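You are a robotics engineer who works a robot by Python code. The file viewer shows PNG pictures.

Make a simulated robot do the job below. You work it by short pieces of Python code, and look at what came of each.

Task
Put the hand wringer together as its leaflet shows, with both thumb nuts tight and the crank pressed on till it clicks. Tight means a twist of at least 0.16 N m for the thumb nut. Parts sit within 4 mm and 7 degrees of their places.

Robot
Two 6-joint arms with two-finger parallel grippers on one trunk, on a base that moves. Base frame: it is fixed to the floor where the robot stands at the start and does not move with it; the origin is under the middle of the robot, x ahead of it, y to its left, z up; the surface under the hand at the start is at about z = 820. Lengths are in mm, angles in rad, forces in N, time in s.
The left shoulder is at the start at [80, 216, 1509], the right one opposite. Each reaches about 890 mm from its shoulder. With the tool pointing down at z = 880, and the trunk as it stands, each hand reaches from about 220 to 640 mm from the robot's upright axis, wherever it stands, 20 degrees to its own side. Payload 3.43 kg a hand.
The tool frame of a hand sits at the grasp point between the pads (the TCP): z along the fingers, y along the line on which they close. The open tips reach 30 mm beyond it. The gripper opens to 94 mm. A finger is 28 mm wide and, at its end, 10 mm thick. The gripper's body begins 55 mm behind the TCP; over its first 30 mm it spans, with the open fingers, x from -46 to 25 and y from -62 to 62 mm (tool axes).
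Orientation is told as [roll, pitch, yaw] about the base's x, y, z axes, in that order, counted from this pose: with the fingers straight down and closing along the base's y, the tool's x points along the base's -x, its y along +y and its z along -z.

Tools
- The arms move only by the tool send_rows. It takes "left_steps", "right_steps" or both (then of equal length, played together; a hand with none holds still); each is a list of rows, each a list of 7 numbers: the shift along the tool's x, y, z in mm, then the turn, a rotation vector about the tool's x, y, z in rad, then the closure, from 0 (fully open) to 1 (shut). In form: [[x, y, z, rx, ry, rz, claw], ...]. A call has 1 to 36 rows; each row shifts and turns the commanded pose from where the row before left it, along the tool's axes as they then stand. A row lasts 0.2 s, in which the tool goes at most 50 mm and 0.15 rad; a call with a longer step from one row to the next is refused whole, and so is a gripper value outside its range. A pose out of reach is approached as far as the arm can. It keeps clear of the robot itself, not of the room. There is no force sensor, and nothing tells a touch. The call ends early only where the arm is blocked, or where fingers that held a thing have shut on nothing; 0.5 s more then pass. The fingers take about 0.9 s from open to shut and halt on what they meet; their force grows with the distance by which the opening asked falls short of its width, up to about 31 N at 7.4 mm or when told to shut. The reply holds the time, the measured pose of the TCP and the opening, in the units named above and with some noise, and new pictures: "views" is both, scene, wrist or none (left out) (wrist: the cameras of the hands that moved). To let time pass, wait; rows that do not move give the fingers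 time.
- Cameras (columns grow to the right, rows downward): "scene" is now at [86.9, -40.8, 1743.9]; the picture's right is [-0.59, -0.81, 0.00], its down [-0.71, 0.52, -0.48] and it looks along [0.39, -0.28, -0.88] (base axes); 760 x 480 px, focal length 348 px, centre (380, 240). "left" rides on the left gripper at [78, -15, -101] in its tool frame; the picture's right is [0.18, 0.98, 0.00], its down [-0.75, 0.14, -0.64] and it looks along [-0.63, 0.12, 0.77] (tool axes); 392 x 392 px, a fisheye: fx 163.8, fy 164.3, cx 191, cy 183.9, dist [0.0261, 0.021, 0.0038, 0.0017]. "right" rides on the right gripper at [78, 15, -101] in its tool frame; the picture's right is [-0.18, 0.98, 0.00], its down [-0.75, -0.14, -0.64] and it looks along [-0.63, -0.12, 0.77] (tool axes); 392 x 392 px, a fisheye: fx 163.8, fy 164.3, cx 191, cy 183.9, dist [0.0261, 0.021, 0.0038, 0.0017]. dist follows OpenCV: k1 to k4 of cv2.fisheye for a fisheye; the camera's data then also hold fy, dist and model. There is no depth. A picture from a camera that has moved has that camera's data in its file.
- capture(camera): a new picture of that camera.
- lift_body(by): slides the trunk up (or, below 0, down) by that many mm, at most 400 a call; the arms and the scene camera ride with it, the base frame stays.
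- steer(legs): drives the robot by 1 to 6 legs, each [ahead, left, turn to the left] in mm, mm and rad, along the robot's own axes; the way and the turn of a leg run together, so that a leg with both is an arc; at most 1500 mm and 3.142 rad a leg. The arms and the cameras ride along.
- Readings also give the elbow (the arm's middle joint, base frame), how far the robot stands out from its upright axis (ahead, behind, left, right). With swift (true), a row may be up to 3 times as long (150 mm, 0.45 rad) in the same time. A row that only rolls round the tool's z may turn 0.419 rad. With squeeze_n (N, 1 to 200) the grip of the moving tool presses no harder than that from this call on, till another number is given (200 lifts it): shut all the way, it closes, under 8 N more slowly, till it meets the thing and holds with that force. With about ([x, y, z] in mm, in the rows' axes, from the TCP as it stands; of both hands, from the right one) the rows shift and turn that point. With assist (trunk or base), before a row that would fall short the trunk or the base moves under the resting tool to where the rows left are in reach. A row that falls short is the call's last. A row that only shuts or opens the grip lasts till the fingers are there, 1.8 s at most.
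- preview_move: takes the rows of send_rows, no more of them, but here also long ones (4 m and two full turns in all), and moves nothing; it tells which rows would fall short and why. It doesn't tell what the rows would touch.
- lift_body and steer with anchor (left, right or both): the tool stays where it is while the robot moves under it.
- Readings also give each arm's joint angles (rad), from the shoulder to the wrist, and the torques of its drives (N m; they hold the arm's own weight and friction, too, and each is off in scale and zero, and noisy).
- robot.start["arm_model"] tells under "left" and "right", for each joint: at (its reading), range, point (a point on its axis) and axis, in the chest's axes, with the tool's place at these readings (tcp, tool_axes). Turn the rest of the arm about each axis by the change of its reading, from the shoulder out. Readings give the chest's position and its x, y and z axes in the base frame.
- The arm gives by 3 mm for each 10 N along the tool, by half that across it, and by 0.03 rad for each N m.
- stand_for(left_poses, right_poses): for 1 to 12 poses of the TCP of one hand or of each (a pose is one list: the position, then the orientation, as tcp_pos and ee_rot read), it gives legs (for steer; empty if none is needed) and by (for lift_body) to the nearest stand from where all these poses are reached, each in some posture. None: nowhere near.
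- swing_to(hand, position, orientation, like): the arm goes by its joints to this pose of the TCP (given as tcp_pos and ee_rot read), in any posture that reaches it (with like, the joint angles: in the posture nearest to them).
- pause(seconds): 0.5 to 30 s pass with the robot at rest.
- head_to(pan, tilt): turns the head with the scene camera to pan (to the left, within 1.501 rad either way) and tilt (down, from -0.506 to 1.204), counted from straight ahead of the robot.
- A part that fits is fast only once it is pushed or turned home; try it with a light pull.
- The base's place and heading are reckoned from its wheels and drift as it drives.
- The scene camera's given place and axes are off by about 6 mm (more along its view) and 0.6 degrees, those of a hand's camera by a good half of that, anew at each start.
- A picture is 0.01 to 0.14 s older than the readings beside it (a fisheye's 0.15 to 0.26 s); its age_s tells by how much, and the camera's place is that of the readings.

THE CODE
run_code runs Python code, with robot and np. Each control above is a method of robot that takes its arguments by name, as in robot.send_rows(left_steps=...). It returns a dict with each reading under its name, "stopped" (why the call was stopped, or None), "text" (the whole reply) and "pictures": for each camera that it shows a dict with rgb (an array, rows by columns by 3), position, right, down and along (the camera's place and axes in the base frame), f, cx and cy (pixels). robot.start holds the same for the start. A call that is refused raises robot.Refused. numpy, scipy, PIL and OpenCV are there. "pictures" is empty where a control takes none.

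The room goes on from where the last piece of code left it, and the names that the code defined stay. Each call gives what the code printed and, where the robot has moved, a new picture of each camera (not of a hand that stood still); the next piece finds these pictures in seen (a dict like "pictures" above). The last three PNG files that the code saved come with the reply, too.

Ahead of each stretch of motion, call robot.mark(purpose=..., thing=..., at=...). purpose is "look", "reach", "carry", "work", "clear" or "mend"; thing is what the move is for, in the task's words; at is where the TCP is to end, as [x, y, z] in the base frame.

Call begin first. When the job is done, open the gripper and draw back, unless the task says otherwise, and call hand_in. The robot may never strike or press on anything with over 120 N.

Request:
begin()

```text
The code runs in /workdir/runs/start0.
clock: 0.0
left_tcp_pos: [654.0, 110.2, 1165.3]
left_ee_rot: [0.0, 0.0, 0.0]
left_opening: 93.8
left_joint angles: [-0.182, 0.766, 0.0, 1.232, 0.0, -1.998, 0.182]
left_joint torques: [-1.8, 22.51, 1.64, 7.42, 0.29, -0.27, 0.15]
left_elbow: [352.7, 165.5, 1273.5]
right_tcp_pos: [502.3, -320.2, 999.7]
right_ee_rot: [-0.001, -0.002, 0.0]
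right_opening: 93.7
right_joint angles: [0.243, 0.229, 0.0, 1.587, 0.0, -1.815, -0.243]
right_joint torques: [1.16, 12.53, 0.16, 4.13, -0.14, -0.01, 0.0]
right_elbow: [193.4, -243.8, 1163.9]
trunk travel left (down, up): [-840.0, 0.0]
robot x, y, heading: [1.5, -1.0, -0.003]
stands out: [699.0, 332.0, 304.0, 383.0]
chest position: [-0.2, -0.7, 1508.7]
chest axes: [[1.0, 0.0, -0.0003], [0.0, 1.0, 0.0], [0.0003, 0.0, 1.0]]
head pan, tilt: [-0.627, 1.073]
at 0 s; pictures: scene, right, left
```

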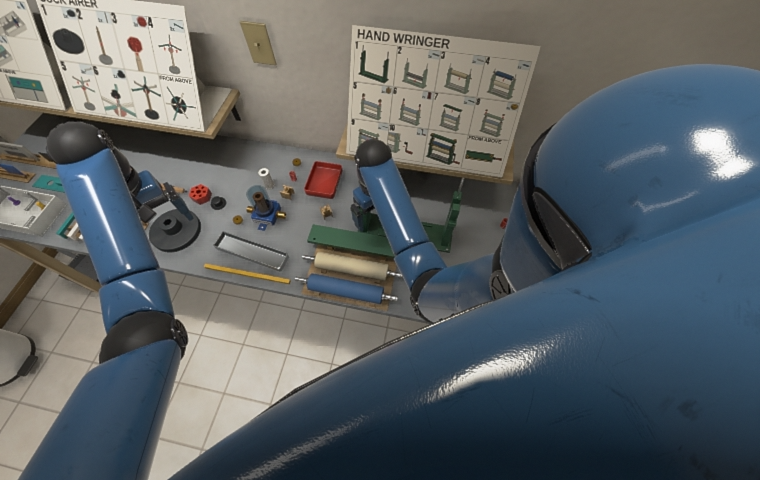

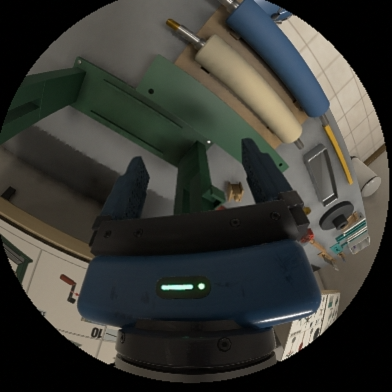

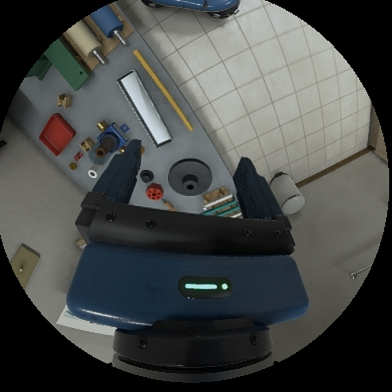

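```python
from PIL import Image
import cv2, json
s=robot.start
print(s.keys())
print(s['text'])
print(json.dumps(s['arm_model'],default=str))
for k,v in s['pictures'].items():
    print(k,{a:b for a,b in v.items() if a!='rgb'})
im=s['pictures']['scene']['rgb']
def crop(im,box,sc,name):
    x0,y0,x1,y1=box
    Image.fromarray(im[y0:y1,x0:x1]).resize((int((x1-x0)*sc),int((y1-y0)*sc)),Image.LANCZOS).save(name)
crop(im,(335,15,550,190),6,'a.png')
crop(im,(180,140,520,330),4,'b.png')
crop(s['pictures']['right']['rgb'],(0,0,392,392),3,'c.png')
```

```text
dict_keys(['stopped', 'text', 'clock', 'left_tcp_pos', 'left_ee_rot', 'left_opening', 'left_joint angles', 'left_joint torques', 'left_elbow', 'right_tcp_pos', 'right_ee_rot', 'right_opening', 'right_joint angles', 'right_joint torques', 'right_elbow', 'trunk travel left (down, up)', 'robot x, y, heading', 'stands out', 'chest position', 'chest axes', 'head pan, tilt', 'pictures', 'arm_model'])
clock: 0.0
left_tcp_pos: [654.0, 110.2, 1165.3]
left_ee_rot: [0.0, 0.0, 0.0]
left_opening: 93.8
left_joint angles: [-0.182, 0.766, 0.0, 1.232, 0.0, -1.998, 0.182]
left_joint torques: [-1.8, 22.51, 1.64, 7.42, 0.29, -0.27, 0.15]
left_elbow: [352.7, 165.5, 1273.5]
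right_tcp_pos: [502.3, -320.2, 999.7]
right_ee_rot: [-0.001, -0.002, 0.0]
right_opening: 93.7
right_joint angles: [0.243, 0.229, 0.0, 1.587, 0.0, -1.815, -0.243]
right_joint torques: [1.16, 12.53, 0.16, 4.13, -0.14, -0.01, 0.0]
right_elbow: [193.4, -243.8, 1163.9]
trunk travel left (down, up): [-840.0, 0.0]
robot x, y, heading: [1.5, -1.0, -0.003]
stands out: [699.0, 332.0, 304.0, 383.0]
chest position: [-0.2, -0.7, 1508.7]
chest axes: [[1.0, 0.0, -0.0003], [0.0, 1.0, 0.0], [0.0003, 0.0, 1.0]]
head pan, tilt: [-0.627, 1.073]
{"left": {"at": [-0.18099, 0.76603, 0.0, 1.23185, 0.0, -1.99788, 0.18117], "range": [[-1.8675, 1.8675], [-1.15192, 2.16421], [0.0, 0.0], [0.03491, 2.56563], [-2.86234, 2.86234], [-2.00713, 2.00713], [-3.00197, 3.00197]], "point": [[79.5, 215.7, 102.1], [79.6, 215.7, 0.2], [153.7, 202.1, -78.1], [353.0, 165.7, -235.3], [459.1, 146.3, -226.8], [652.4, 110.9, -137.3], [652.4, 110.9, -207.3]], "axis": [[-0.0003, 0.0, 1.0], [-0.18, -0.9837, 0.0], [0.0, 0.0, 0.0], [-0.18, -0.9837, 0.0], [-0.8952, 0.1638, -0.4144], [-0.18, -0.9837, 0.0], [-0.0003, 0.0001, 1.0]], "slides": [false, false, false, false, false, false, false], "tcp": [652.5, 110.9, -342.3], "tool_axes": [[-1.0, -0.0002, -0.0003], [-0.0002, 1.0, -0.0001], [0.0003, -0.0001, -1.0]]}, "right": {"at": [0.24347, 0.22829, 0.0, 1.5872, 0.0, -1.81549, -0.24347], "range": [[-1.8675, 1.8675], [-1.15192, 2.16421], [0.0, 0.0], [0.03491, 2.56563], [-2.86234, 2.86234], [-2.00713, 2.00713], [-3.00197, 3.00197]], "point": [[79.5, -215.6, 102.1], [79.6, -215.6, 0.2], [103.5, -221.5, -105.7], [194.3, -244.0, -344.4], [298.7, -270.0, -355.6], [502.0, -320.5, -303.3], [502.0, -320.5, -373.3]], "axis": [[0.0003, 0.0, -1.0], [-0.241, -0.9705, 0.0], [0.0, 0.0, 0.0], [-0.241, -0.9705, 0.0], [0.9415, -0.2339, 0.2426], [-0.2411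, -0.9705, 0.0001], [0.0003, -0.0002, -1.0]], "slides": [false, false, false, false, false, false, false], "tcp": [502.0, -320.5, -508.3], "tool_axes": [[-1.0, 0.0001, -0.0003], [0.0001, 1.0, -0.0002], [0.0003, -0.0002, -1.0]]}}
scene {'position': array([  86.9,  -40.8, 1743.9]), 'right': array([-5.860e-01, -8.103e-01,  1.000e-04]), 'down': array([-0.7121,  0.515 , -0.4772]), 'along': array([ 0.3866, -0.2798, -0.8788]), 'f': 347.6, 'cx': 380.0, 'cy': 240.0, 'age_s': 0.041}
right {'position': array([ 424.8, -305.7, 1101.5]), 'right': array([ 1.839e-01,  9.830e-01, -6.000e-04]), 'down': array([ 0.7532, -0.1405,  0.6426]), 'along': array([ 0.6316, -0.1186, -0.7661]), 'f': 163.8, 'cx': 191.0, 'cy': 183.9, 'fy': 164.3, 'dist': array([0.0261, 0.021 , 0.0038, 0.0017]), 'model': 'fisheye', 'age_s': 0.188}
left {'position': array([ 574.5,   97.4, 1266.8]), 'right': array([-0.1863,  0.9825, -0.0011]), 'down': array([0.7536, 0.1435, 0.6414]), 'along': array([ 0.6304,  0.1186, -0.7672]), 'f': 163.8, 'cx': 191.0, 'cy': 183.9, 'fy': 164.3, 'dist': array([0.0261, 0.021 , 0.0038, 0.0017]), 'model': 'fisheye', 'age_s': 0.207}
at 0 s; pictures: a.png, b.png, c.png
```

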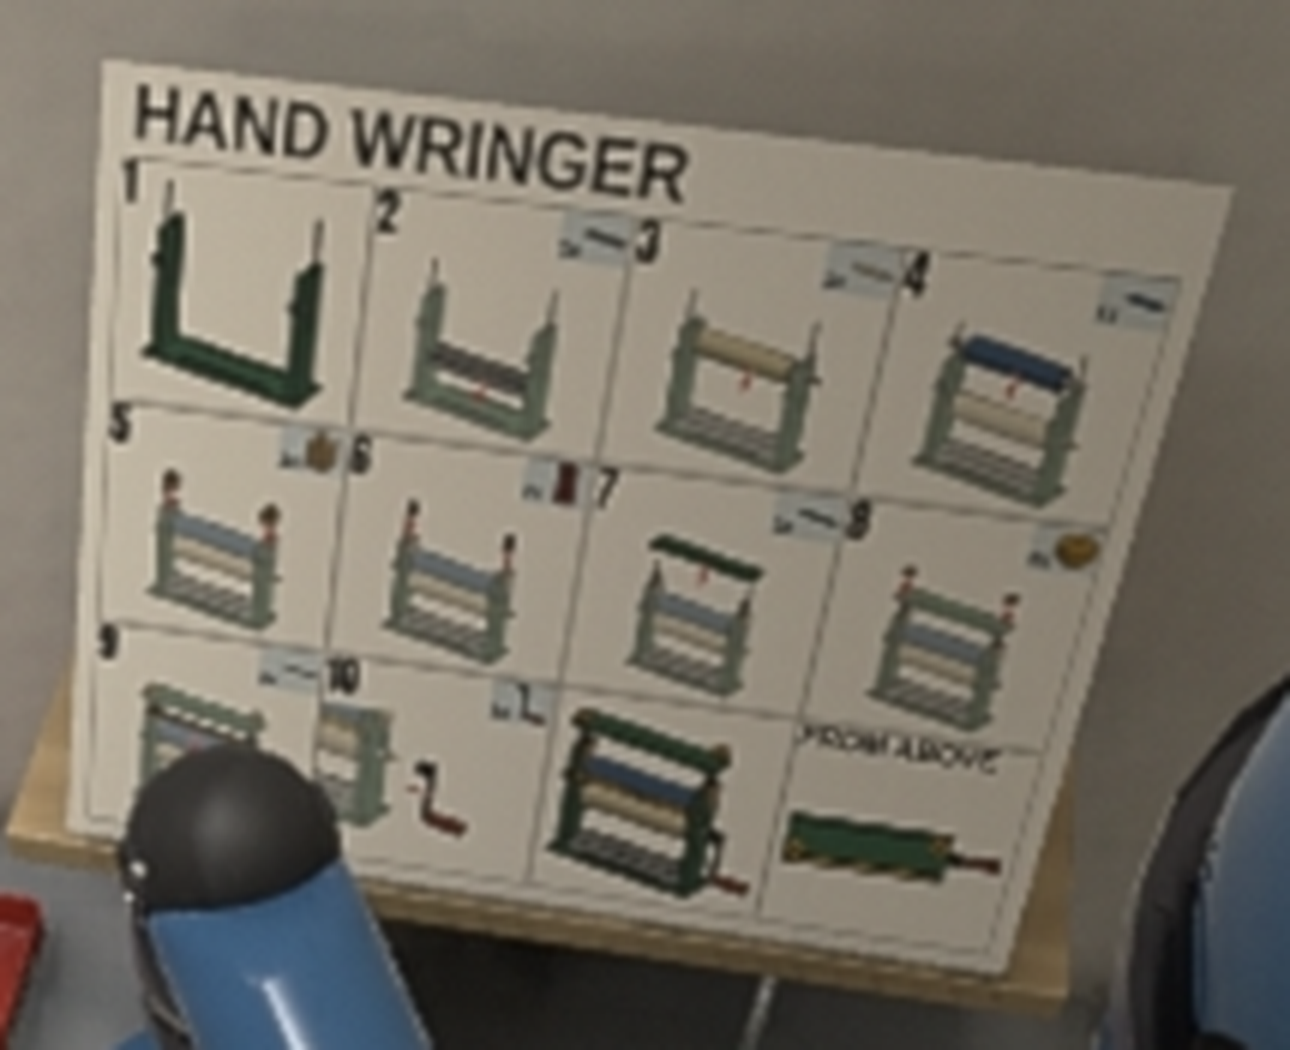

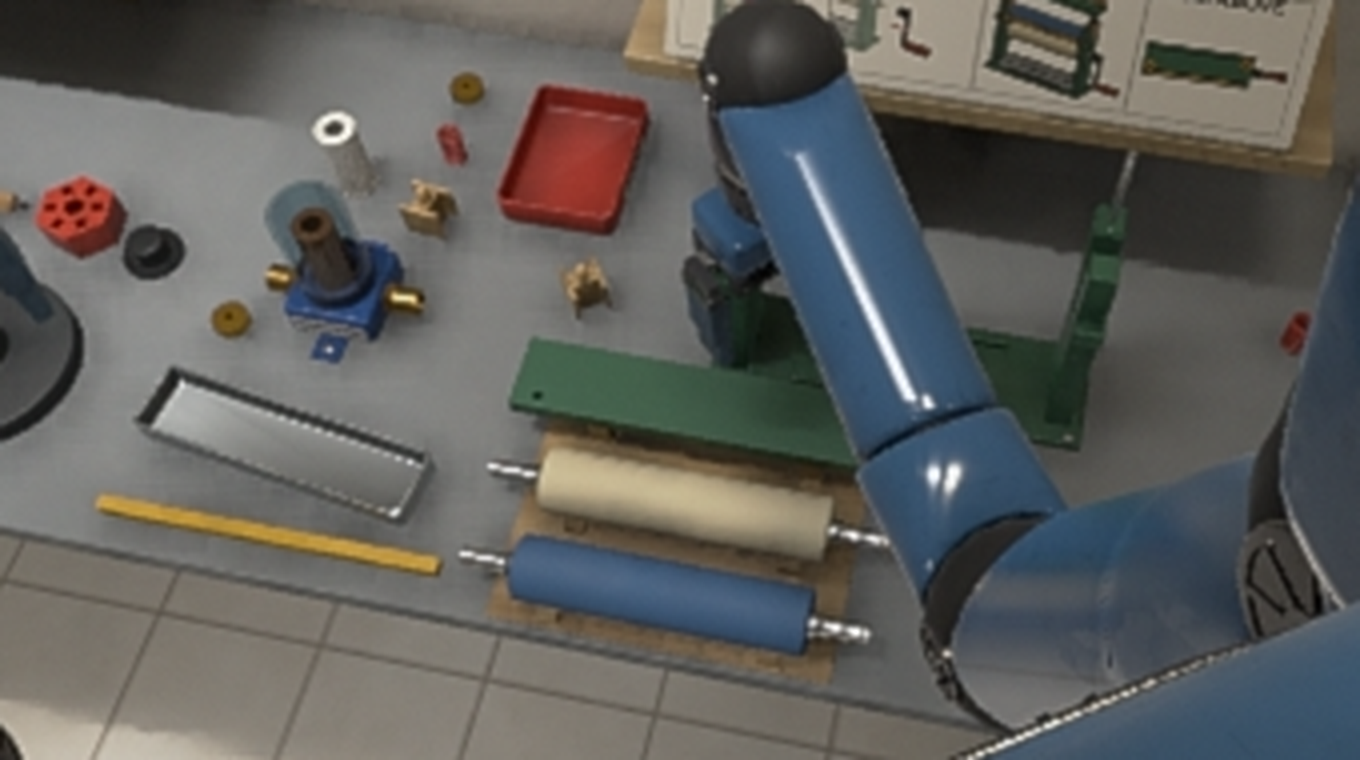

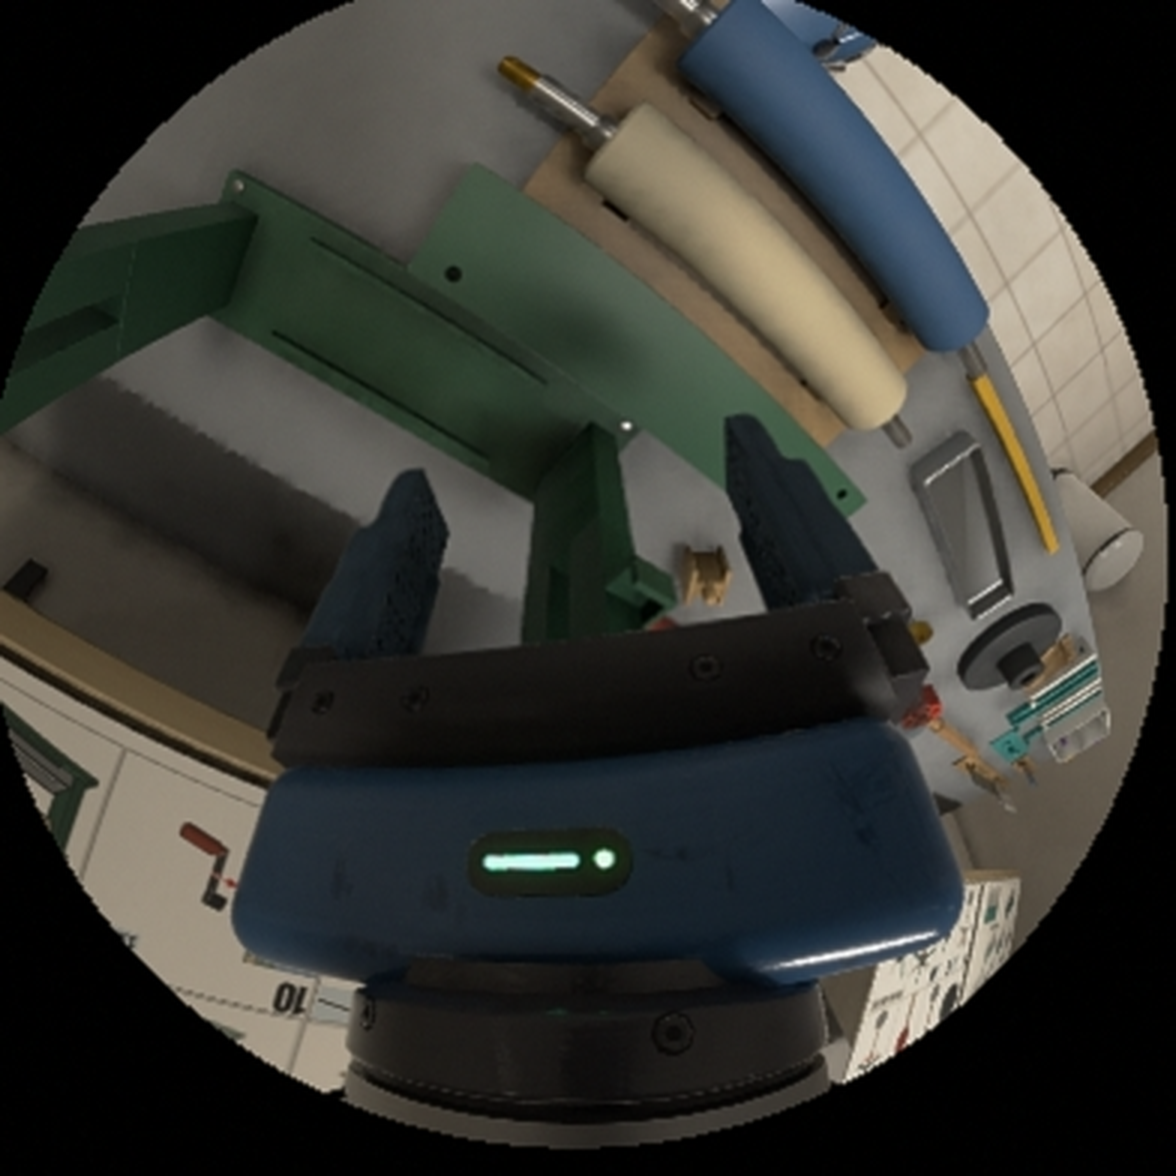

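```python
from scipy.spatial.transform import Rotation as Rot
from PIL import ImageDraw
np.set_printoptions(precision=3,suppress=True,linewidth=160)
def camR(p):
    R=np.array([p['right'],p['down'],p['along']],float).T
    u,_,vt=np.linalg.svd(R); return u@vt
def proj(p,P):
    P=np.asarray(P,float); q=(P-np.asarray(p['position']))@camR(p)
    if p.get('model')=='fisheye':
        r=np.hypot(q[...,0],q[...,1]); th=np.arctan2(r,q[...,2]); k=p['dist']
        td=th*(1+k[0]*th**2+k[1]*th**4+k[2]*th**6+k[3]*th**8)
        s_=td/np.maximum(r,1e-9)
        return np.stack([p['f']*q[...,0]*s_+p['cx'],p['fy']*q[...,1]*s_+p['cy']],-1)
    z=np.where(q[...,2]>1e-6,q[...,2],1e-6)
    return np.stack([p['f']*q[...,0]/z+p['cx'],p['f']*q[...,1]/z+p['cy']],-1)
def ray(p,u,v):
    if p.get('model')=='fisheye':
        a=(u-p['cx'])/p['f'];b=(v-p['cy'])/p['fy'];td=np.hypot(a,b);k=p['dist'];th=td
        for i in range(30):
            th=th-(th*(1+k[0]*th**2+k[1]*th**4+k[2]*th**6+k[3]*th**8)-td)/(1+3*k[0]*th**2+5*k[1]*th**4+7*k[2]*th**6+9*k[3]*th**8)
        d=np.array([a/max(td,1e-9)*np.sin(th),b/max(td,1e-9)*np.sin(th),np.cos(th)])
    else:
        d=np.array([(u-p['cx'])/p['f'],(v-p['cy'])/p['f'],1.]);d/=np.linalg.norm(d)
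    return camR(p)@d
def onz(p,u,v,z):
    d=ray(p,u,v);o=np.asarray(p['position']);return o+d*(z-o[2])/d[2]
def tri(obs):
    A=np.zeros((3,3));b=np.zeros(3)
    for p,u,v in obs:
        d=ray(p,u,v);M=np.eye(3)-np.outer(d,d);A+=M;b+=M@np.asarray(p['position'])
    X=np.linalg.solve(A,b)
    return X,[np.round(proj(p,X)-[u,v],1) for p,u,v in obs]
def avg(cam,n=8):
    ps=[robot.capture(camera=cam)['pictures'][cam] for i in range(n)]
    p=dict(ps[-1]);p['rgb']=np.clip(np.mean([q['rgb'].astype(float) for q in ps],0)+.5,0,255).astype(np.uint8)
    for k in ['position','right','down','along']: p[k]=np.mean([q[k] for q in ps],0)
    return p
S0=avg('scene');R0=avg('right');L0=avg('left')
r=robot.capture(camera='scene');print(r['text'])
for n,(u,v) in dict(edge1=(180,273),edge2=(427,322),back1=(300,147),back2=(520,185),basefr=(449.5,251.5),spr=(504,226),nut1=(237.7,220),nut2=(296.5,162),blk1=(287,194),blk2=(326.5,213),tray=(251,251),bar1=(205,266),bar2=(290,282)).items():
    print(n,onz(S0,u,v,820))
print(tri([(S0,180+1068/4-.5,140+437/4-.5),(R0,238/3-.5,186/3-.5)]))
print(tri([(S0,180+537/4-.5,140+395/4-.5),(R0,842/3-.5,494/3-.5)]))
crop(S0['rgb'],(345,30,545,180),7,'a.png')
crop(L0['rgb'],(0,0,250,250),5,'b.png')
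```

```text
taken
edge1 [742.908 194.483 820.   ]
edge2 [ 216.796 -290.408  820.   ]
back1 [ 962.662 -324.982  820.   ]
back2 [ 389.691 -831.675  820.   ]
basefr [ 340.839 -479.457  820.   ]
spr [ 308.572 -674.498  820.   ]
nut1 [811.246 -16.568 820.   ]
nut2 [ 909.568 -281.027  820.   ]
blk1 [ 809.144 -189.307  820.   ]
blk2 [ 670.956 -254.876  820.   ]
tray [687.954  -2.299 820.   ]
bar1 [721.714 127.608 820.   ]
bar2 [533.125 -48.429 820.   ]
(array([ 355.355, -483.731,  817.37 ]), [array([ 0.7, -1.1]), array([ 1.9, -1.4])])
(array([ 595.677, -170.449,  866.114]), [array([-0.6, -1.8]), array([ 0.3, -2.9])])
at 0 s; pictures: a.png, b.png
```

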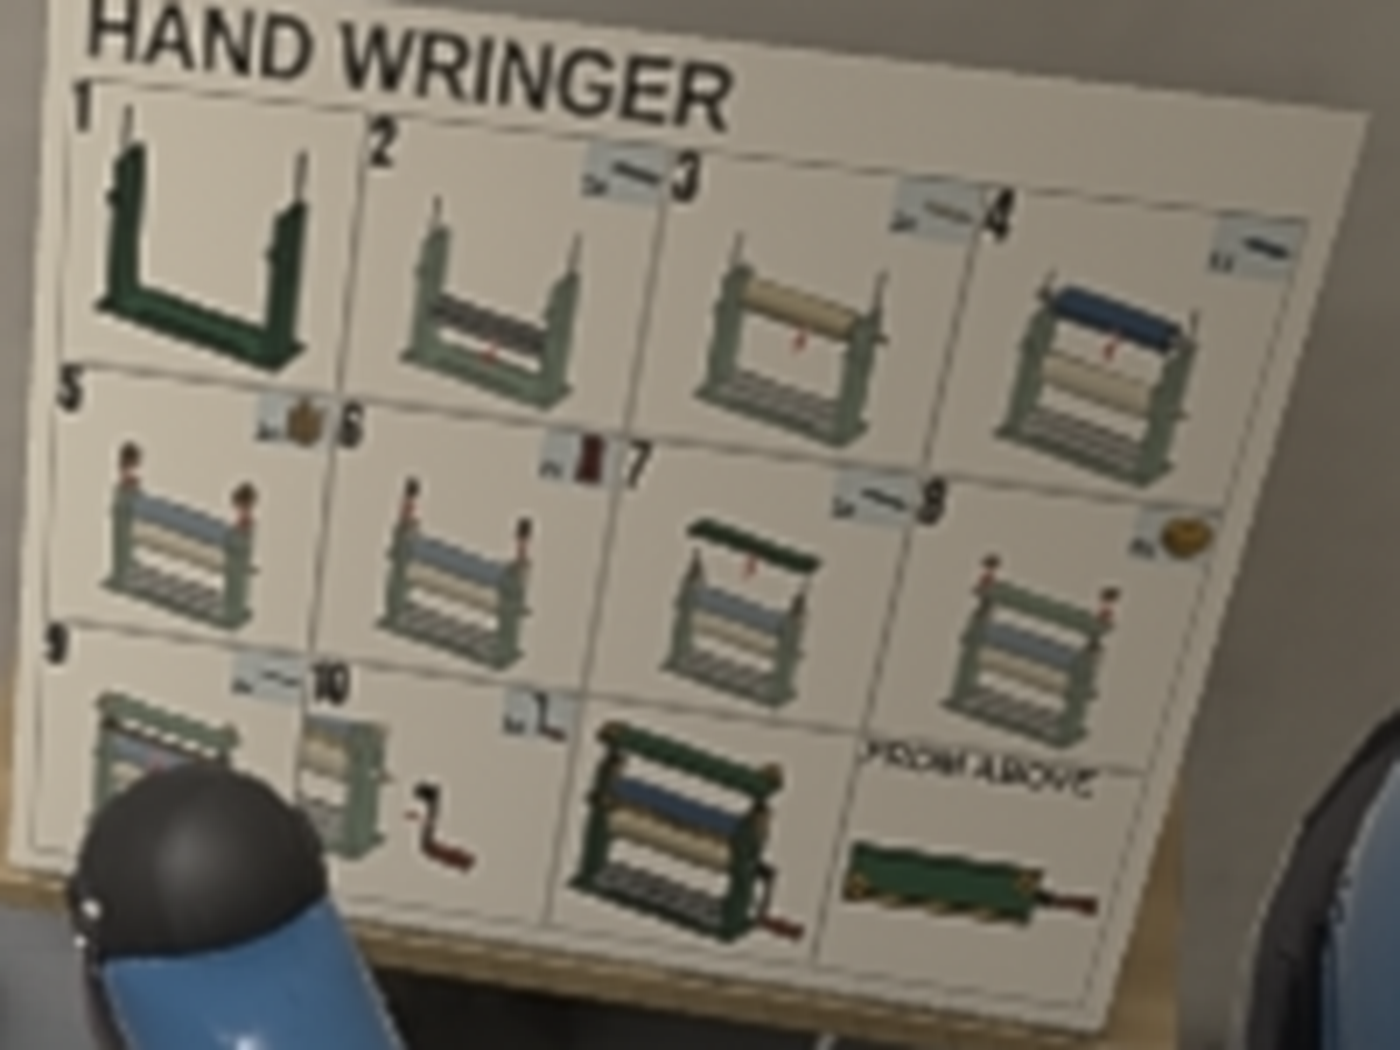

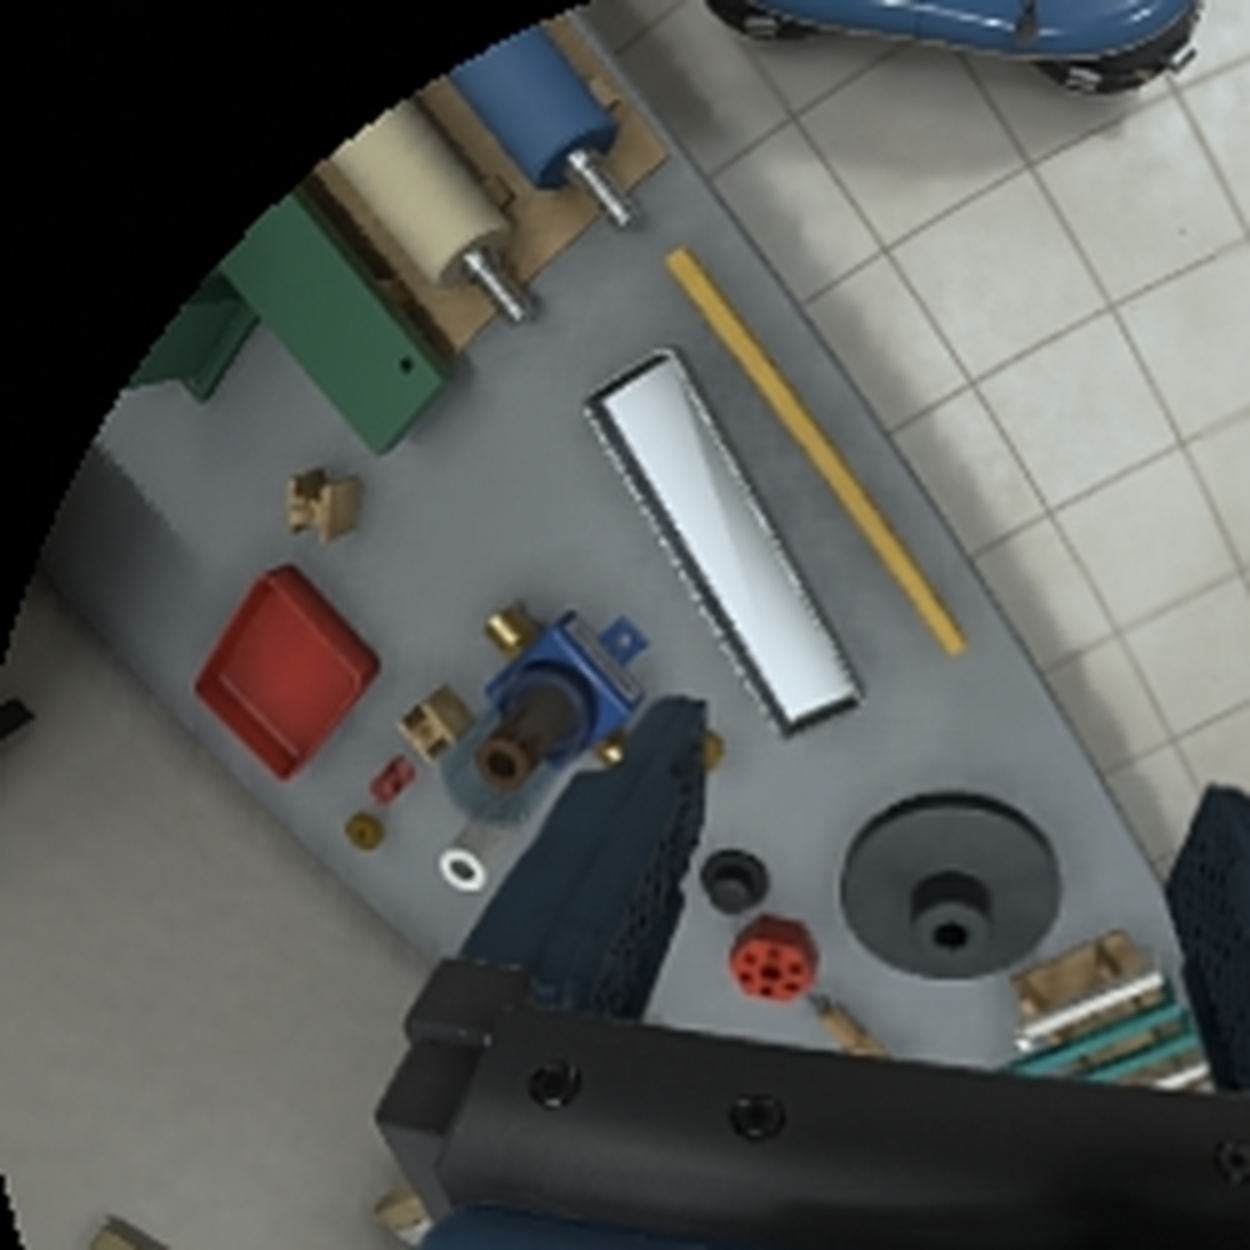

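```python
H0=np.radians(-47.3)
def Rz(a): return Rot.from_euler('z',a).as_matrix()
RB=Rz(H0)
def toB(P): return np.asarray(P,float)@RB
def frB(P): return np.asarray(P,float)@RB.T
def zoom(p,box,sc,name,grid=10,pts=None,lines=None,gain=1.0,gam=1.0):
    im=p['rgb'] if isinstance(p,dict) else p
    x0,y0,x1,y1=box
    a=(np.clip(im.astype(float)*gain/255,0,1)**gam*255).astype(np.uint8)
    I=Image.fromarray(a).crop(box).resize((int((x1-x0)*sc),int((y1-y0)*sc)),Image.BICUBIC)
    d=ImageDraw.Draw(I)
    f=lambda u,v:((u-x0+.5)*sc,(v-y0+.5)*sc)
    if grid:
        for u in range(-(-x0//grid)*grid,x1,grid):
            X,_=f(u,0);d.line([(X,0),(X,8)],fill=(255,255,0));d.text((X+2,8),str(u),fill=(255,255,0))
            for v in range(-(-y0//grid)*grid,y1,grid):
                _,Y=f(0,v);d.point([(X,Y),(X+1,Y),(X-1,Y),(X,Y+1),(X,Y-1)],fill=(255,255,0))
        for v in range(-(-y0//grid)*grid,y1,grid):
            _,Y=f(0,v);d.line([(0,Y),(8,Y)],fill=(255,255,0));d.text((10,Y-5),str(v),fill=(255,255,0))
    for L in (lines or []):
        col=(255,0,255)
        if isinstance(L,tuple): L,col=L
        d.line([f(*q) for q in L],fill=col,width=1)
    for q in (pts if pts is not None else []):
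        X,Y=f(*q);d.ellipse([X-3,Y-3,X+3,Y+3],outline=(0,255,255))
    if name: I.save(name)
    return I
zoom(S0,(400,160,530,270),9,'a.png',gam=.7)
zoom(R0,(0,30,260,230),5,'b.png',grid=20,gam=.6)
print(toB(s['right_tcp_pos']),toB(s['left_tcp_pos']),toB(S0['position']))
for z in [980,1000,1020,1040,1060,1080,1100,1150]:
    print(z,toB(onz(S0,457,192,z)),toB(onz(S0,462.5,178,z)),toB(onz(S0,512,180,z)),toB(onz(S0,336,153,z)))
print(toB(onz(S0,444,245,826)))
```

```text
[575.959 152.001 999.7  ] [ 362.529  555.367 1165.3  ] [  88.917   36.195 1743.9  ]
980 [681.524 -56.542 980.   ] [732.286 -66.967 980.   ] [ 752.382 -201.467  980.   ] [751.141 299.817 980.   ]
1000 [ 666.009  -54.114 1000.   ] [ 715.442  -64.266 1000.   ] [ 735.011 -195.244 1000.   ] [ 733.803  292.915 1000.   ]
1020 [ 650.494  -51.686 1020.   ] [ 698.597  -61.565 1020.   ] [ 717.641 -189.022 1020.   ] [ 716.465  286.013 1020.   ]
1040 [ 634.978  -49.258 1040.   ] [ 681.753  -58.864 1040.   ] [ 700.271 -182.8   1040.   ] [ 699.127  279.111 1040.   ]
1060 [ 619.463  -46.83  1060.   ] [ 664.909  -56.163 1060.   ] [ 682.9   -176.577 1060.   ] [ 681.789  272.209 1060.   ]
1080 [ 603.948  -44.402 1080.   ] [ 648.064  -53.462 1080.   ] [ 665.53  -170.355 1080.   ] [ 664.451  265.307 1080.   ]
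1100 [ 588.432  -41.974 1100.   ] [ 631.22   -50.761 1100.   ] [ 648.159 -164.133 1100.   ] [ 647.113  258.405 1100.   ]
1150 [ 549.644  -35.904 1150.   ] [ 589.109  -44.009 1150.   ] [ 604.733 -148.577 1150.   ] [ 603.768  241.15  1150.   ]
[598.687 -55.602 826.   ]
at 0 s; pictures: a.png, b.png
```

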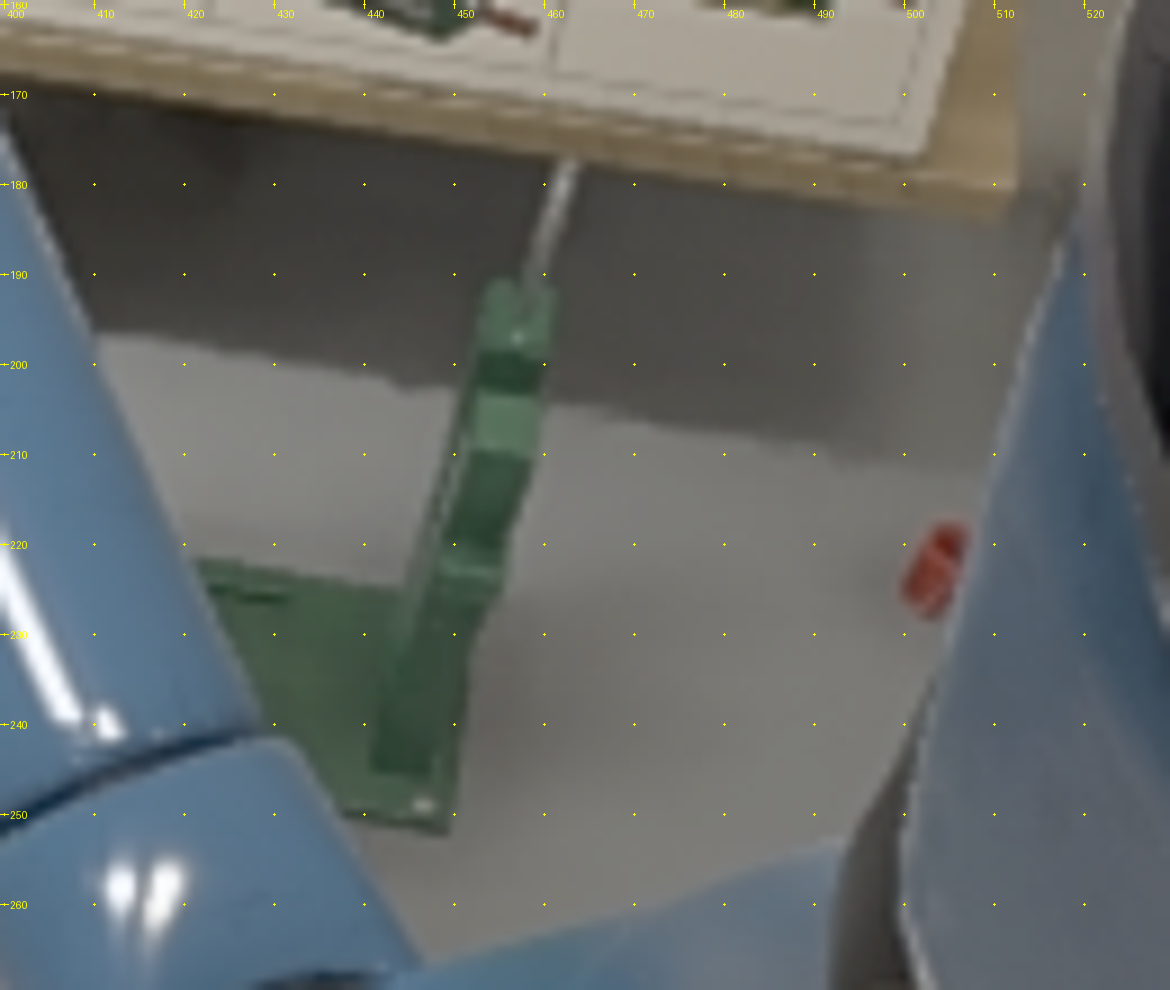

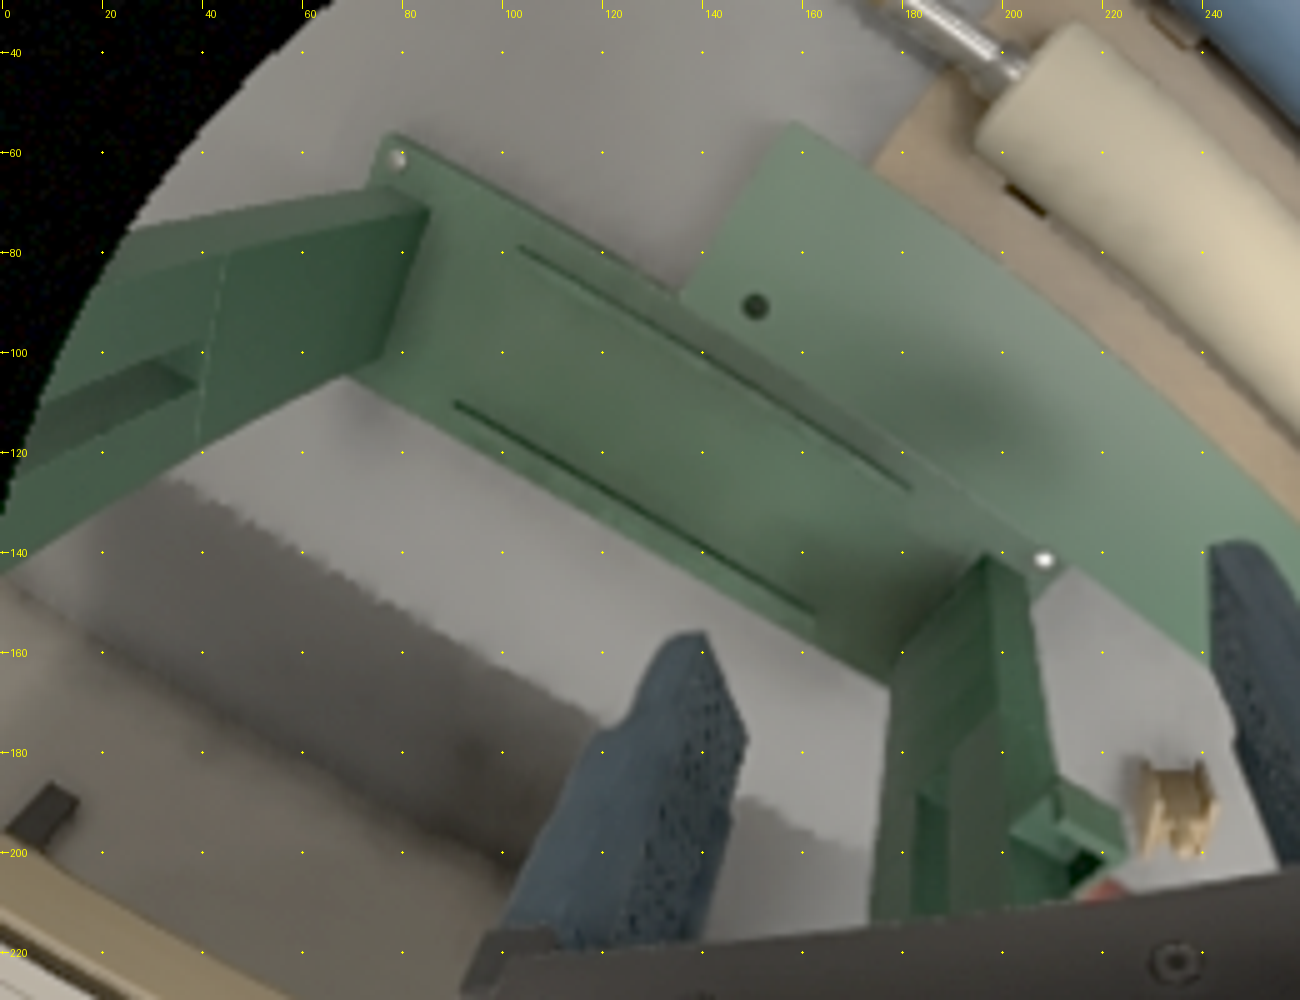

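```python
robot.mark(purpose='look',thing='crank and the room on the right',at=list(s['right_tcp_pos']))
r=robot.head_to(pan=-1.25,tilt=0.7)
print(r['text'])
S1=avg('scene')
```

```text
clock: 1.4
left_tcp_pos: [654.0, 110.1, 1165.3]
left_ee_rot: [0.0, 0.0, 0.0]
left_opening: 93.8
left_joint angles: [-0.182, 0.766, 0.0, 1.232, 0.0, -1.998, 0.182]
left_joint torques: [-2.16, 22.97, 1.46, 7.95, 0.2, -0.37, 0.19]
left_elbow: [352.7, 165.5, 1273.5]
right_tcp_pos: [502.3, -320.3, 999.7]
right_ee_rot: [-0.001, -0.002, 0.0]
right_opening: 93.7
right_joint angles: [0.243, 0.229, 0.0, 1.587, 0.0, -1.815, -0.243]
right_joint torques: [1.24, 12.73, 0.06, 3.93, -0.1, 0.01, 0.0]
right_elbow: [193.4, -243.8, 1163.9]
trunk travel left (down, up): [-840.0, 0.0]
robot x, y, heading: [1.5, -1.0, -0.003]
stands out: [699.0, 332.0, 304.0, 383.0]
chest position: [-0.2, -0.8, 1508.7]
chest axes: [[1.0, 0.0, -0.0003], [0.0, 1.0, 0.0001], [0.0003, -0.0001, 1.0]]
head pan, tilt: [-1.25, 0.702]
at 1 s; pictures: scene
```

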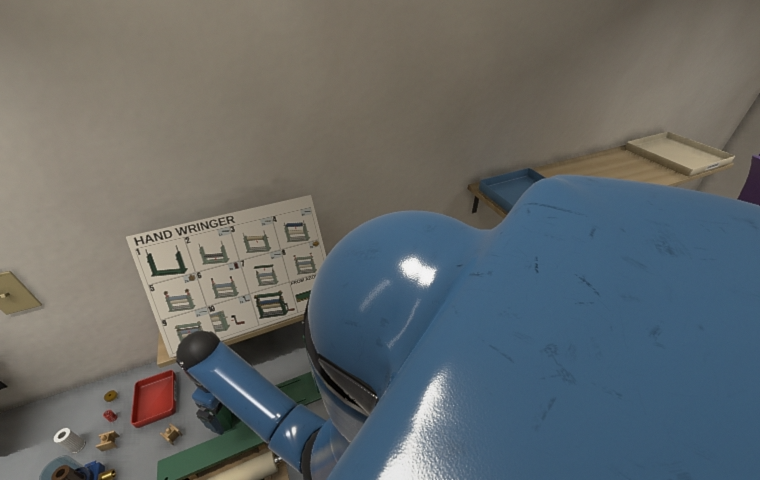

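```python
ST=dict(r)
RT0=np.diag([-1.,1,-1])
def rpy2R(e): return Rot.from_euler('xyz',e).as_matrix()@RT0
def R2rpy(R): return Rot.from_matrix(R@RT0).as_euler('xyz')
AM=s['arm_model']
def fk(h,q,allp=False):
    m=AM[h];R=np.eye(3);t=np.zeros(3);pts=[]
    for i in range(7):
        a=np.array(m['axis'][i]);p=np.array(m['point'][i]);pts.append(R@p+t)
        if np.linalg.norm(a)<.5: continue
        Ri=Rot.from_rotvec(a/np.linalg.norm(a)*(q[i]-m['at'][i])).as_matrix()
        t=R@(p-Ri@p)+t;R=R@Ri
    P=R@np.array(m['tcp'])+t;Rt=R@np.array(m['tool_axes']).T
    return (P,Rt,pts) if allp else (P,Rt)
from scipy.optimize import least_squares
IDX=[0,1,3,4,5,6]
def ik(h,P,R,q0=None):
    m=AM[h];q=np.array(m['at'] if q0 is None else q0,float)
    lo=np.array([m['range'][i][0] for i in IDX]);hi=np.array([m['range'][i][1] for i in IDX])
    def f(x):
        qq=q.copy();qq[IDX]=x;p,r_=fk(h,qq)
        return np.r_[p-P,300*Rot.from_matrix(R.T@r_).as_rotvec()]
    so=least_squares(f,np.clip(q[IDX],lo+1e-3,hi-1e-3),bounds=(lo,hi),max_nfev=40)
    q[IDX]=so.x;return q,np.linalg.norm(so.fun)
def ori(yaw=0,tilt=0,tdir=0):
    # bench frame, degrees: hand rolled by yaw about the vertical, then fingers leaned by tilt toward azimuth tdir
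    ax=Rz(np.radians(tdir))@np.array([0,-1.,0])
    return Rot.from_rotvec(ax*np.radians(tilt)).as_matrix()@Rz(np.radians(yaw))@RT0
def chk(h,stance,P,R,q0=None):
    c=np.array([stance[0],stance[1],stance[2]]);Rc=Rz(np.radians(stance[3] if len(stance)>3 else 0))
    q,e=ik(h,Rc.T@(np.array(P)-c),Rc.T@R,q0);_,_,pts=fk(h,q,True)
    return np.round(q,2),round(e,1),np.round(Rc@pts[3]+c)
for st in [(60,170,1509),(100,170,1450),(100,170,1400)]:
    print(st)
    for n,h,P,R in [('tray','left',(468,504,855),ori(-90)),('trayplace','left',(627,66,860),ori(-90)),('roll','right',(480,190,860),ori(90)),('roll2','right',(400,190,860),ori(90)),('rolltop','right',(627,66,1080),ori(90)),('nutL','left',(645,188,1125),ori(0)),('nutR','right',(645,-56,1125),ori(0)),('nutRl','left',(645,-56,1125),ori(0))]:
        print('  ',n,*chk(h,st,P,R))
print(toB(onz(L0,150,6,60)),onz(L0,150,6,60),onz(L0,222,17,60),onz(L0,185,11,150))
print(robot.capture(camera='left').keys())
```

```text
(60, 170, 1509)
   tray [ 0.35  0.01  0.    1.4  -0.   -1.41 -1.92] 0.0 [ 179.  400. 1147.]
   trayplace [-0.58  0.81  0.    0.22  0.   -0.96 -0.99] 43.2 [ 380.  228. 1285.]
   roll [-0.61  0.2   0.    1.18  0.   -1.38 -0.97] 0.0 [ 229.   17. 1162.]
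   roll2 [-0.74  0.01  0.    1.41  0.   -1.43 -0.84] 0.0 [ 171.  -17. 1147.]
   rolltop [-0.23  0.45  0.    1.5   0.   -1.96 -1.35] 0.0 [ 327.   -3. 1200.]
   nutL [-0.37  0.61  0.    1.38  0.   -1.99  0.37] 0.0 [ 361.  299. 1233.]
   nutR [ 0.02  0.5   0.    1.53  0.   -2.01 -0.02] 16.1 [ 346.  -50. 1209.]
   nutRl [-0.72  1.21  0.    0.22  0.   -1.41  0.72] 8.9 [ 405.  154. 1415.]
(100, 170, 1450)
   tray [ 0.39 -0.12  0.    1.73 -0.   -1.61 -1.96] 0.0 [ 173.  383. 1086.]
   trayplace [-0.62  0.68  0.    0.6   0.   -1.28 -0.95] 0.0 [ 388.  237. 1191.]
   roll [-0.67  0.07  0.    1.53  0.   -1.6  -0.91] 0.0 [ 229.   -7. 1091.]
   roll2 [-0.82 -0.09  0.    1.71  0.   -1.62 -0.75] 0.0 [ 182.  -43. 1086.]
   rolltop [-0.24  0.37  0.    1.73  0.   -2.01 -1.33] 44.1 [ 340.   -6. 1125.]
   nutL [-0.4   0.55  0.    1.56  0.   -2.01  0.4 ] 55.7 [ 383.  299. 1160.]
   nutR [ 0.02  0.41  0.    1.76  0.   -2.01 -0.02] 73.2 [ 357.  -49. 1132.]
   nutRl [-0.76  1.    0.    0.83  0.   -1.83  0.76] 0.0 [ 415.  162. 1286.]
(100, 170, 1400)
   tray [ 0.39 -0.12  0.    1.88 -0.   -1.76 -1.96] 0.0 [ 173.  383. 1036.]
   trayplace [-0.62  0.6   0.    0.91  0.   -1.51 -0.95] 0.0 [ 371.  249. 1122.]
   roll [-0.67  0.07  0.    1.69  0.   -1.76 -0.91] 0.0 [ 229.   -7. 1041.]
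   roll2 [-0.82 -0.09  0.    1.87  0.   -1.78 -0.75] 0.0 [ 183.  -42. 1036.]
   rolltop [-0.24  0.39  0.    1.78  0.   -2.01 -1.33] 78.2 [ 347.   -4. 1079.]
   nutL [-0.4   0.6   0.    1.57  0.   -2.01  0.4 ] 87.8 [ 397.  294. 1123.]
   nutR [ 0.02  0.44  0.    1.8   0.   -2.01 -0.02] 106.3 [ 368.  -50. 1088.]
   nutRl [-0.76  1.04  0.    0.89  0.   -1.94  0.76] 0.0 [ 420.  157. 1250.]
[309.475  -8.758  60.   ] [ 203.437 -233.377   60.   ] [197.89  221.888  60.   ] [237.262  -2.657 150.   ]
dict_keys(['stopped', 'text', 'taken', 'pictures'])
at 1 s; pictures: none, as the robot has not moved
```

```python
from scipy.spatial.transform import Slerp
CMD={h:[np.array(ST[h+'_tcp_pos'],float),rpy2R(ST[h+'_ee_rot']),0.] for h in ['left','right']}
def meas(h): return toB(ST[h+'_tcp_pos']),RB.T@rpy2R(ST[h+'_ee_rot'])
def cmdB(h): return toB(CMD[h][0]),RB.T@CMD[h][1]
def claw(w): return float(np.clip(1-w/94.,0,1))
def W(P=None,R=None,w=None,v=220,b=40,om=.68):
    return dict(P=P,R=R,w=w,v=v,b=b,om=om)
def dense(h,wps):
    P,R=cmdB(h);c=CMD[h][2];N=[(P,R,c)];V=[];Bl=[];OM=[]
    for w in wps:
        P=P if w['P'] is None else np.array(w['P'],float);R=R if w['R'] is None else w['R'];c=c if w['w'] is None else claw(w['w'])
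        N.append((P,R,c));V.append(w['v']);Bl.append(w['b']);OM.append(w['om'])
    def lerp(a,b,t): return (a[0]+(b[0]-a[0])*t,a[1]@Rot.from_rotvec(Rot.from_matrix(a[1].T@b[1]).as_rotvec()*t).as_matrix(),a[2]+(b[2]-a[2])*t)
    n=len(wps);Ls=[max(np.linalg.norm(N[i+1][0]-N[i][0]),1e-6) for i in range(n)]
    bb=[0]+[min(Bl[i],.45*Ls[i],.45*Ls[i+1]) for i in range(n-1)]+[0]
    out=[N[0]];vs=[];oms=[]
    for i in range(n):
        t0=bb[i]/Ls[i];t1=1-bb[i+1]/Ls[i]
        for t in np.linspace(t0,t1,21)[1:]: out.append(lerp(N[i],N[i+1],t));vs.append(V[i]);oms.append(OM[i])
        if i<n-1 and bb[i+1]>0:
            a=out[-1];m=N[i+1];e=lerp(N[i+1],N[i+2],bb[i+1]/Ls[i+1])
            for t in np.linspace(0,1,13)[1:]: out.append(lerp(lerp(a,m,t),lerp(m,e,t),t));vs.append(V[i]+(V[i+1]-V[i])*t);oms.append(min(OM[i],OM[i+1]))
    T=[0]
    for i in range(len(out)-1):
        a,b=out[i],out[i+1]
        T.append(T[-1]+max(np.linalg.norm(b[0]-a[0])/vs[i],Rot.from_matrix(a[1].T@b[1]).magnitude()/oms[i],1e-5))
    T=np.array(T)
    def at(u):
        t=u*T[-1];i=int(np.clip(np.searchsorted(T,t)-1,0,len(T)-2));return lerp(out[i],out[i+1],(t-T[i])/(T[i+1]-T[i]))
    return T[-1],at
def torows(h,poses):
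    P,R=cmdB(h);rows=[]
    for p,r_,c in poses:
        rows.append([float(x) for x in np.r_[R.T@(p-P),Rot.from_matrix(R.T@r_).as_rotvec(),np.clip(c,0,1)]]);P,R=p,r_
    return rows
def plan(left=None,right=None):
    D={h:dense(h,w) for h,w in [('left',left),('right',right)] if w}
    T=max(d[0] for d in D.values());n=int(np.ceil(T/.2-1e-6))
    wt=np.ones(max(n,1)) if n<3 else np.r_[.5,np.ones(n-1),.5]
    u=np.cumsum(wt)/wt.sum()
    return {h:[d[1](x) for x in u] for h,d in D.items()}
def report(hs=('left','right')):
    for h in hs:
        P,R=meas(h);Pc,Rc=cmdB(h)
        print(h,'B',np.round(P,1),'rpy',np.round(np.degrees(R2rpy(R)),1),'err',np.round(P-Pc,1),np.round(np.degrees(Rot.from_matrix(R@Rc.T).as_rotvec()),2),'open',ST[h+'_opening'],'\n   q',ST[h+'_joint angles'],'tau',ST[h+'_joint torques'])
def upd(r):
    for k,v in r.items():
        if k not in('pictures',): ST[k]=v
    if r['stopped']: print('STOPPED',r['stopped'],'\n',r['text'])
def resync(hs=('left','right')):
    for h in hs: CMD[h][0]=np.array(ST[h+'_tcp_pos'],float);CMD[h][1]=rpy2R(ST[h+'_ee_rot'])
def chest():
    return toB(ST['chest position']),RB.T@np.array(ST['chest axes']).T
def simul(pl,pr=True):
    c,Rc=chest();ok=True
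    for h,ps in pl.items():
        q=np.array(ST[h+'_joint angles']);es=[];qs=[];el=[]
        for P,R,_ in ps:
            q,e=ik(h,Rc.T@(P-c),Rc.T@R,q);es.append(e);qs.append(q.copy());el.append(Rc@fk(h,q,True)[2][3]+c)
        qs=np.array(qs);el=np.array(el)
        if pr: print(h,len(ps),'rows maxerr',round(max(es),1),'at',int(np.argmax(es)),'qend',np.round(q,2),'qmin',np.round(qs.min(0),2),'qmax',np.round(qs.max(0),2),'elbow low',np.round(el[el[:,2].argmin()]))
        ok&=max(es)<1
    return ok
def play(pl,rep=True,**kw):
    n=len(next(iter(pl.values())))
    for i in range(0,n,36):
        a={h+'_steps':torows(h,ps[i:i+36]) for h,ps in pl.items()}
        r=robot.send_rows(**a,**kw);upd(r)
        for h,ps in pl.items():
            P,R,c=ps[i:i+36][-1];CMD[h]=[frB(P),RB@R,c]
        if r['stopped']:
            report(pl.keys());resync(pl.keys());raise RuntimeError('stopped')
    if rep: report(pl.keys())
    return r
def go(left=None,right=None,check=True,rep=True,**kw):
    pl=plan(left,right)
    if check and not simul(pl,False):
        simul(pl);raise RuntimeError('out of reach by model')
    return play(pl,rep,**kw)
def grip(h,w,rep=True,**kw):
    P,R=cmdB(h);return play({h:[(P,R,claw(w))]},rep,**kw)
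def mark(p,t,at): robot.mark(purpose=p,thing=t,at=[float(x) for x in frB(at)])
def bodymove(fn,**kw):
    c0,R0_=np.array(ST['chest position']),np.array(ST['chest axes']).T
    r=fn(**kw);upd(r);c1,R1=np.array(ST['chest position']),np.array(ST['chest axes']).T
    resync();print('chest',np.round(chest()[0],1),'head',round(np.degrees(ST['robot x, y, heading'][2]-H0),2));return r
PR=toB([400,-380,1110]);RR=RB.T@ori(-10,27,-25)
PL=toB([418,334,1000]);RL=RB.T@ori(-97)
p0=cmdB('right')[0]
pl=plan(left=[W(toB([520,240,1045]),RB.T@ori(-50)),W(PL,RL)],right=[W(p0+[-20,-15,35]),W(PR,RR)])
print(PR,simul(pl))
print(robot.preview_move(**{h+'_steps':torows(h,p) for h,p in pl.items()})['text'])
```

```text
left 14 rows maxerr 2.0 at 2 qend [ 0.34  0.02  0.    1.85 -0.   -1.87 -2.03] qmin [-0.17  0.02  0.    1.27 -0.   -2.01 -2.03] qmax [ 0.34  0.73  0.    1.85  0.   -1.87  0.1 ] elbow low [ -87.  245. 1147.]
right 14 rows maxerr 0.0 at 2 qend [ 0.48 -0.15  0.    2.31  0.02 -1.7  -0.3 ] qmin [ 0.24 -0.15  0.    1.62 -0.01 -1.93 -0.3 ] qmax [ 0.48  0.22  0.    2.31  0.02 -1.7  -0.24] elbow low [ 212.  -89. 1145.]
[ 550.531   36.265 1110.   ] False
every row is in reach
at 1 s; pictures: scene
```

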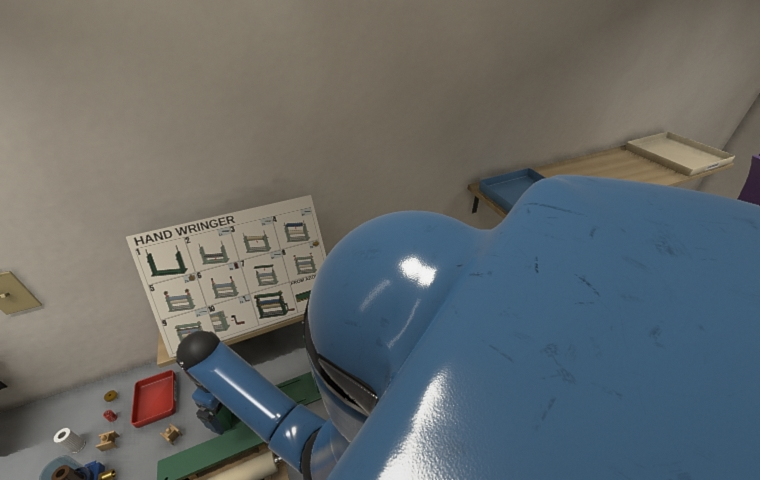

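```python
def leg_to(XY,head_deg=0):
    x,y,h=ST['robot x, y, heading'];d=(frB([XY[0],XY[1],0])-[x,y,0])@Rz(h);th=H0+np.radians(head_deg)-h
    M=np.eye(2) if abs(th)<1e-4 else np.array([[np.sin(th)/th,-(1-np.cos(th))/th],[(1-np.cos(th))/th,np.sin(th)/th]])
    a=np.linalg.solve(M,d[:2]);return [float(a[0]),float(a[1]),float(th)]
mark('reach','drip tray',[468,504,1000])
pl=plan(left=[W(toB([520,240,1040]),RB.T@ori(-50)),W(PL,RL)],right=[W(p0+[-20,-15,35]),W(PR,RR)])
play(pl)
def snap(cam,n=6):
    p=avg(cam,n);p['cam']=cam;p['base']=list(ST['robot x, y, heading'])
    if cam!='scene': p['tcp']=meas(cam);p['cmd']=cmdB(cam);p['open']=ST[cam+'_opening']
    else: p['tcps']={h:meas(h) for h in ['left','right']}
    return p
R1=snap('right')
r=bodymove(robot.steer,legs=[leg_to((50,170))]);print(r['text'])
mark('look','hand wringer parts and leaflet',meas('left')[0])
upd(robot.head_to(pan=0,tilt=0.98))
S2=snap('scene');R2=snap('right');L2=snap('left');report()
zoom(R1,(0,0,392,392),3,'a.png',grid=0,gam=.8)
```

```text
left B [  36.1  533.1 1001.5] rpy [  0.1   0.  -49.6] err [-1.9 -0.6  1.5] [ 0.07 -0.09  0.11] open 93.8 
   q [0.339, 0.014, 0.0, 1.861, 0.0, -1.873, -2.03] tau [-2.22, 11.98, 1.44, 8.4, 0.13, -0.43, 0.19]
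right B [ 550.4   37.  1110.7] rpy [ -7.2 -26.   39.2] err [-0.1  0.8  0.7] [0.17 0.21 0.31] open 93.7 
   q [0.49, -0.141, 0.0, 2.314, 0.028, -1.705, -0.309] tau [0.85, 6.34, 0.09, 3.86, -0.18, 0.54, 0.0]
chest [  51.7  168.7 1508.6] head -0.37
clock: 7.1
left_tcp_pos: [686.0, -4.3, 999.9]
left_ee_rot: [-0.002, 0.002, -2.517]
left_opening: 93.8
left_joint angles: [0.337, 0.016, 0.0, 1.857, -0.002, -1.873, -2.026]
left_joint torques: [-1.43, 10.16, 1.01, 8.2, 0.22, -0.25, 0.09]
left_elbow: [409.2, 144.3, 1146.8]
right_tcp_pos: [150.5, -476.7, 1109.4]
right_ee_rot: [-0.127, -0.451, -0.969]
right_opening: 93.7
right_joint angles: [0.489, -0.141, 0.0, 2.314, 0.028, -1.705, -0.309]
right_joint torques: [0.9, 6.15, 0.27, 3.85, -0.15, 0.54, 0.02]
right_elbow: [53.0, -114.0, 1145.0]
trunk travel left (down, up): [-840.0, 0.0]
robot x, y, heading: [156.4, 75.7, -0.832]
stands out: [482.0, 411.0, 439.0, 443.0]
chest position: [159.0, 76.4, 1508.6]
chest axes: [[0.6768, -0.7361, -0.0013], [0.7361, 0.6768, -0.0002], [0.001, -0.0008, 1.0]]
head pan, tilt: [-1.25, 0.702]
left B [ 468.   501.7 1001.3] rpy [  0.1   0.2 -96.7] err [-0.4  0.5  1.4] [ 0.09 -0.24  0.17] open 93.8 
   q [0.337, 0.016, 0.0, 1.857, -0.002, -1.871, -2.026] tau [-2.16, 11.35, 1.5, 7.91, 0.19, -0.26, 0.26]
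right B [ 450.4 -212.3 1110.2] rpy [ -7.3 -25.8  -8.2] err [-2.   0.3  0.8] [0. 0. 0.] open 93.7 
   q [0.489, -0.141, 0.0, 2.314, 0.028, -1.707, -0.309] tau [1.11, 6.01, 0.21, 4.11, -0.07, 0.55, 0.02]
at 9 s; pictures: scene, right, left, a.png
```

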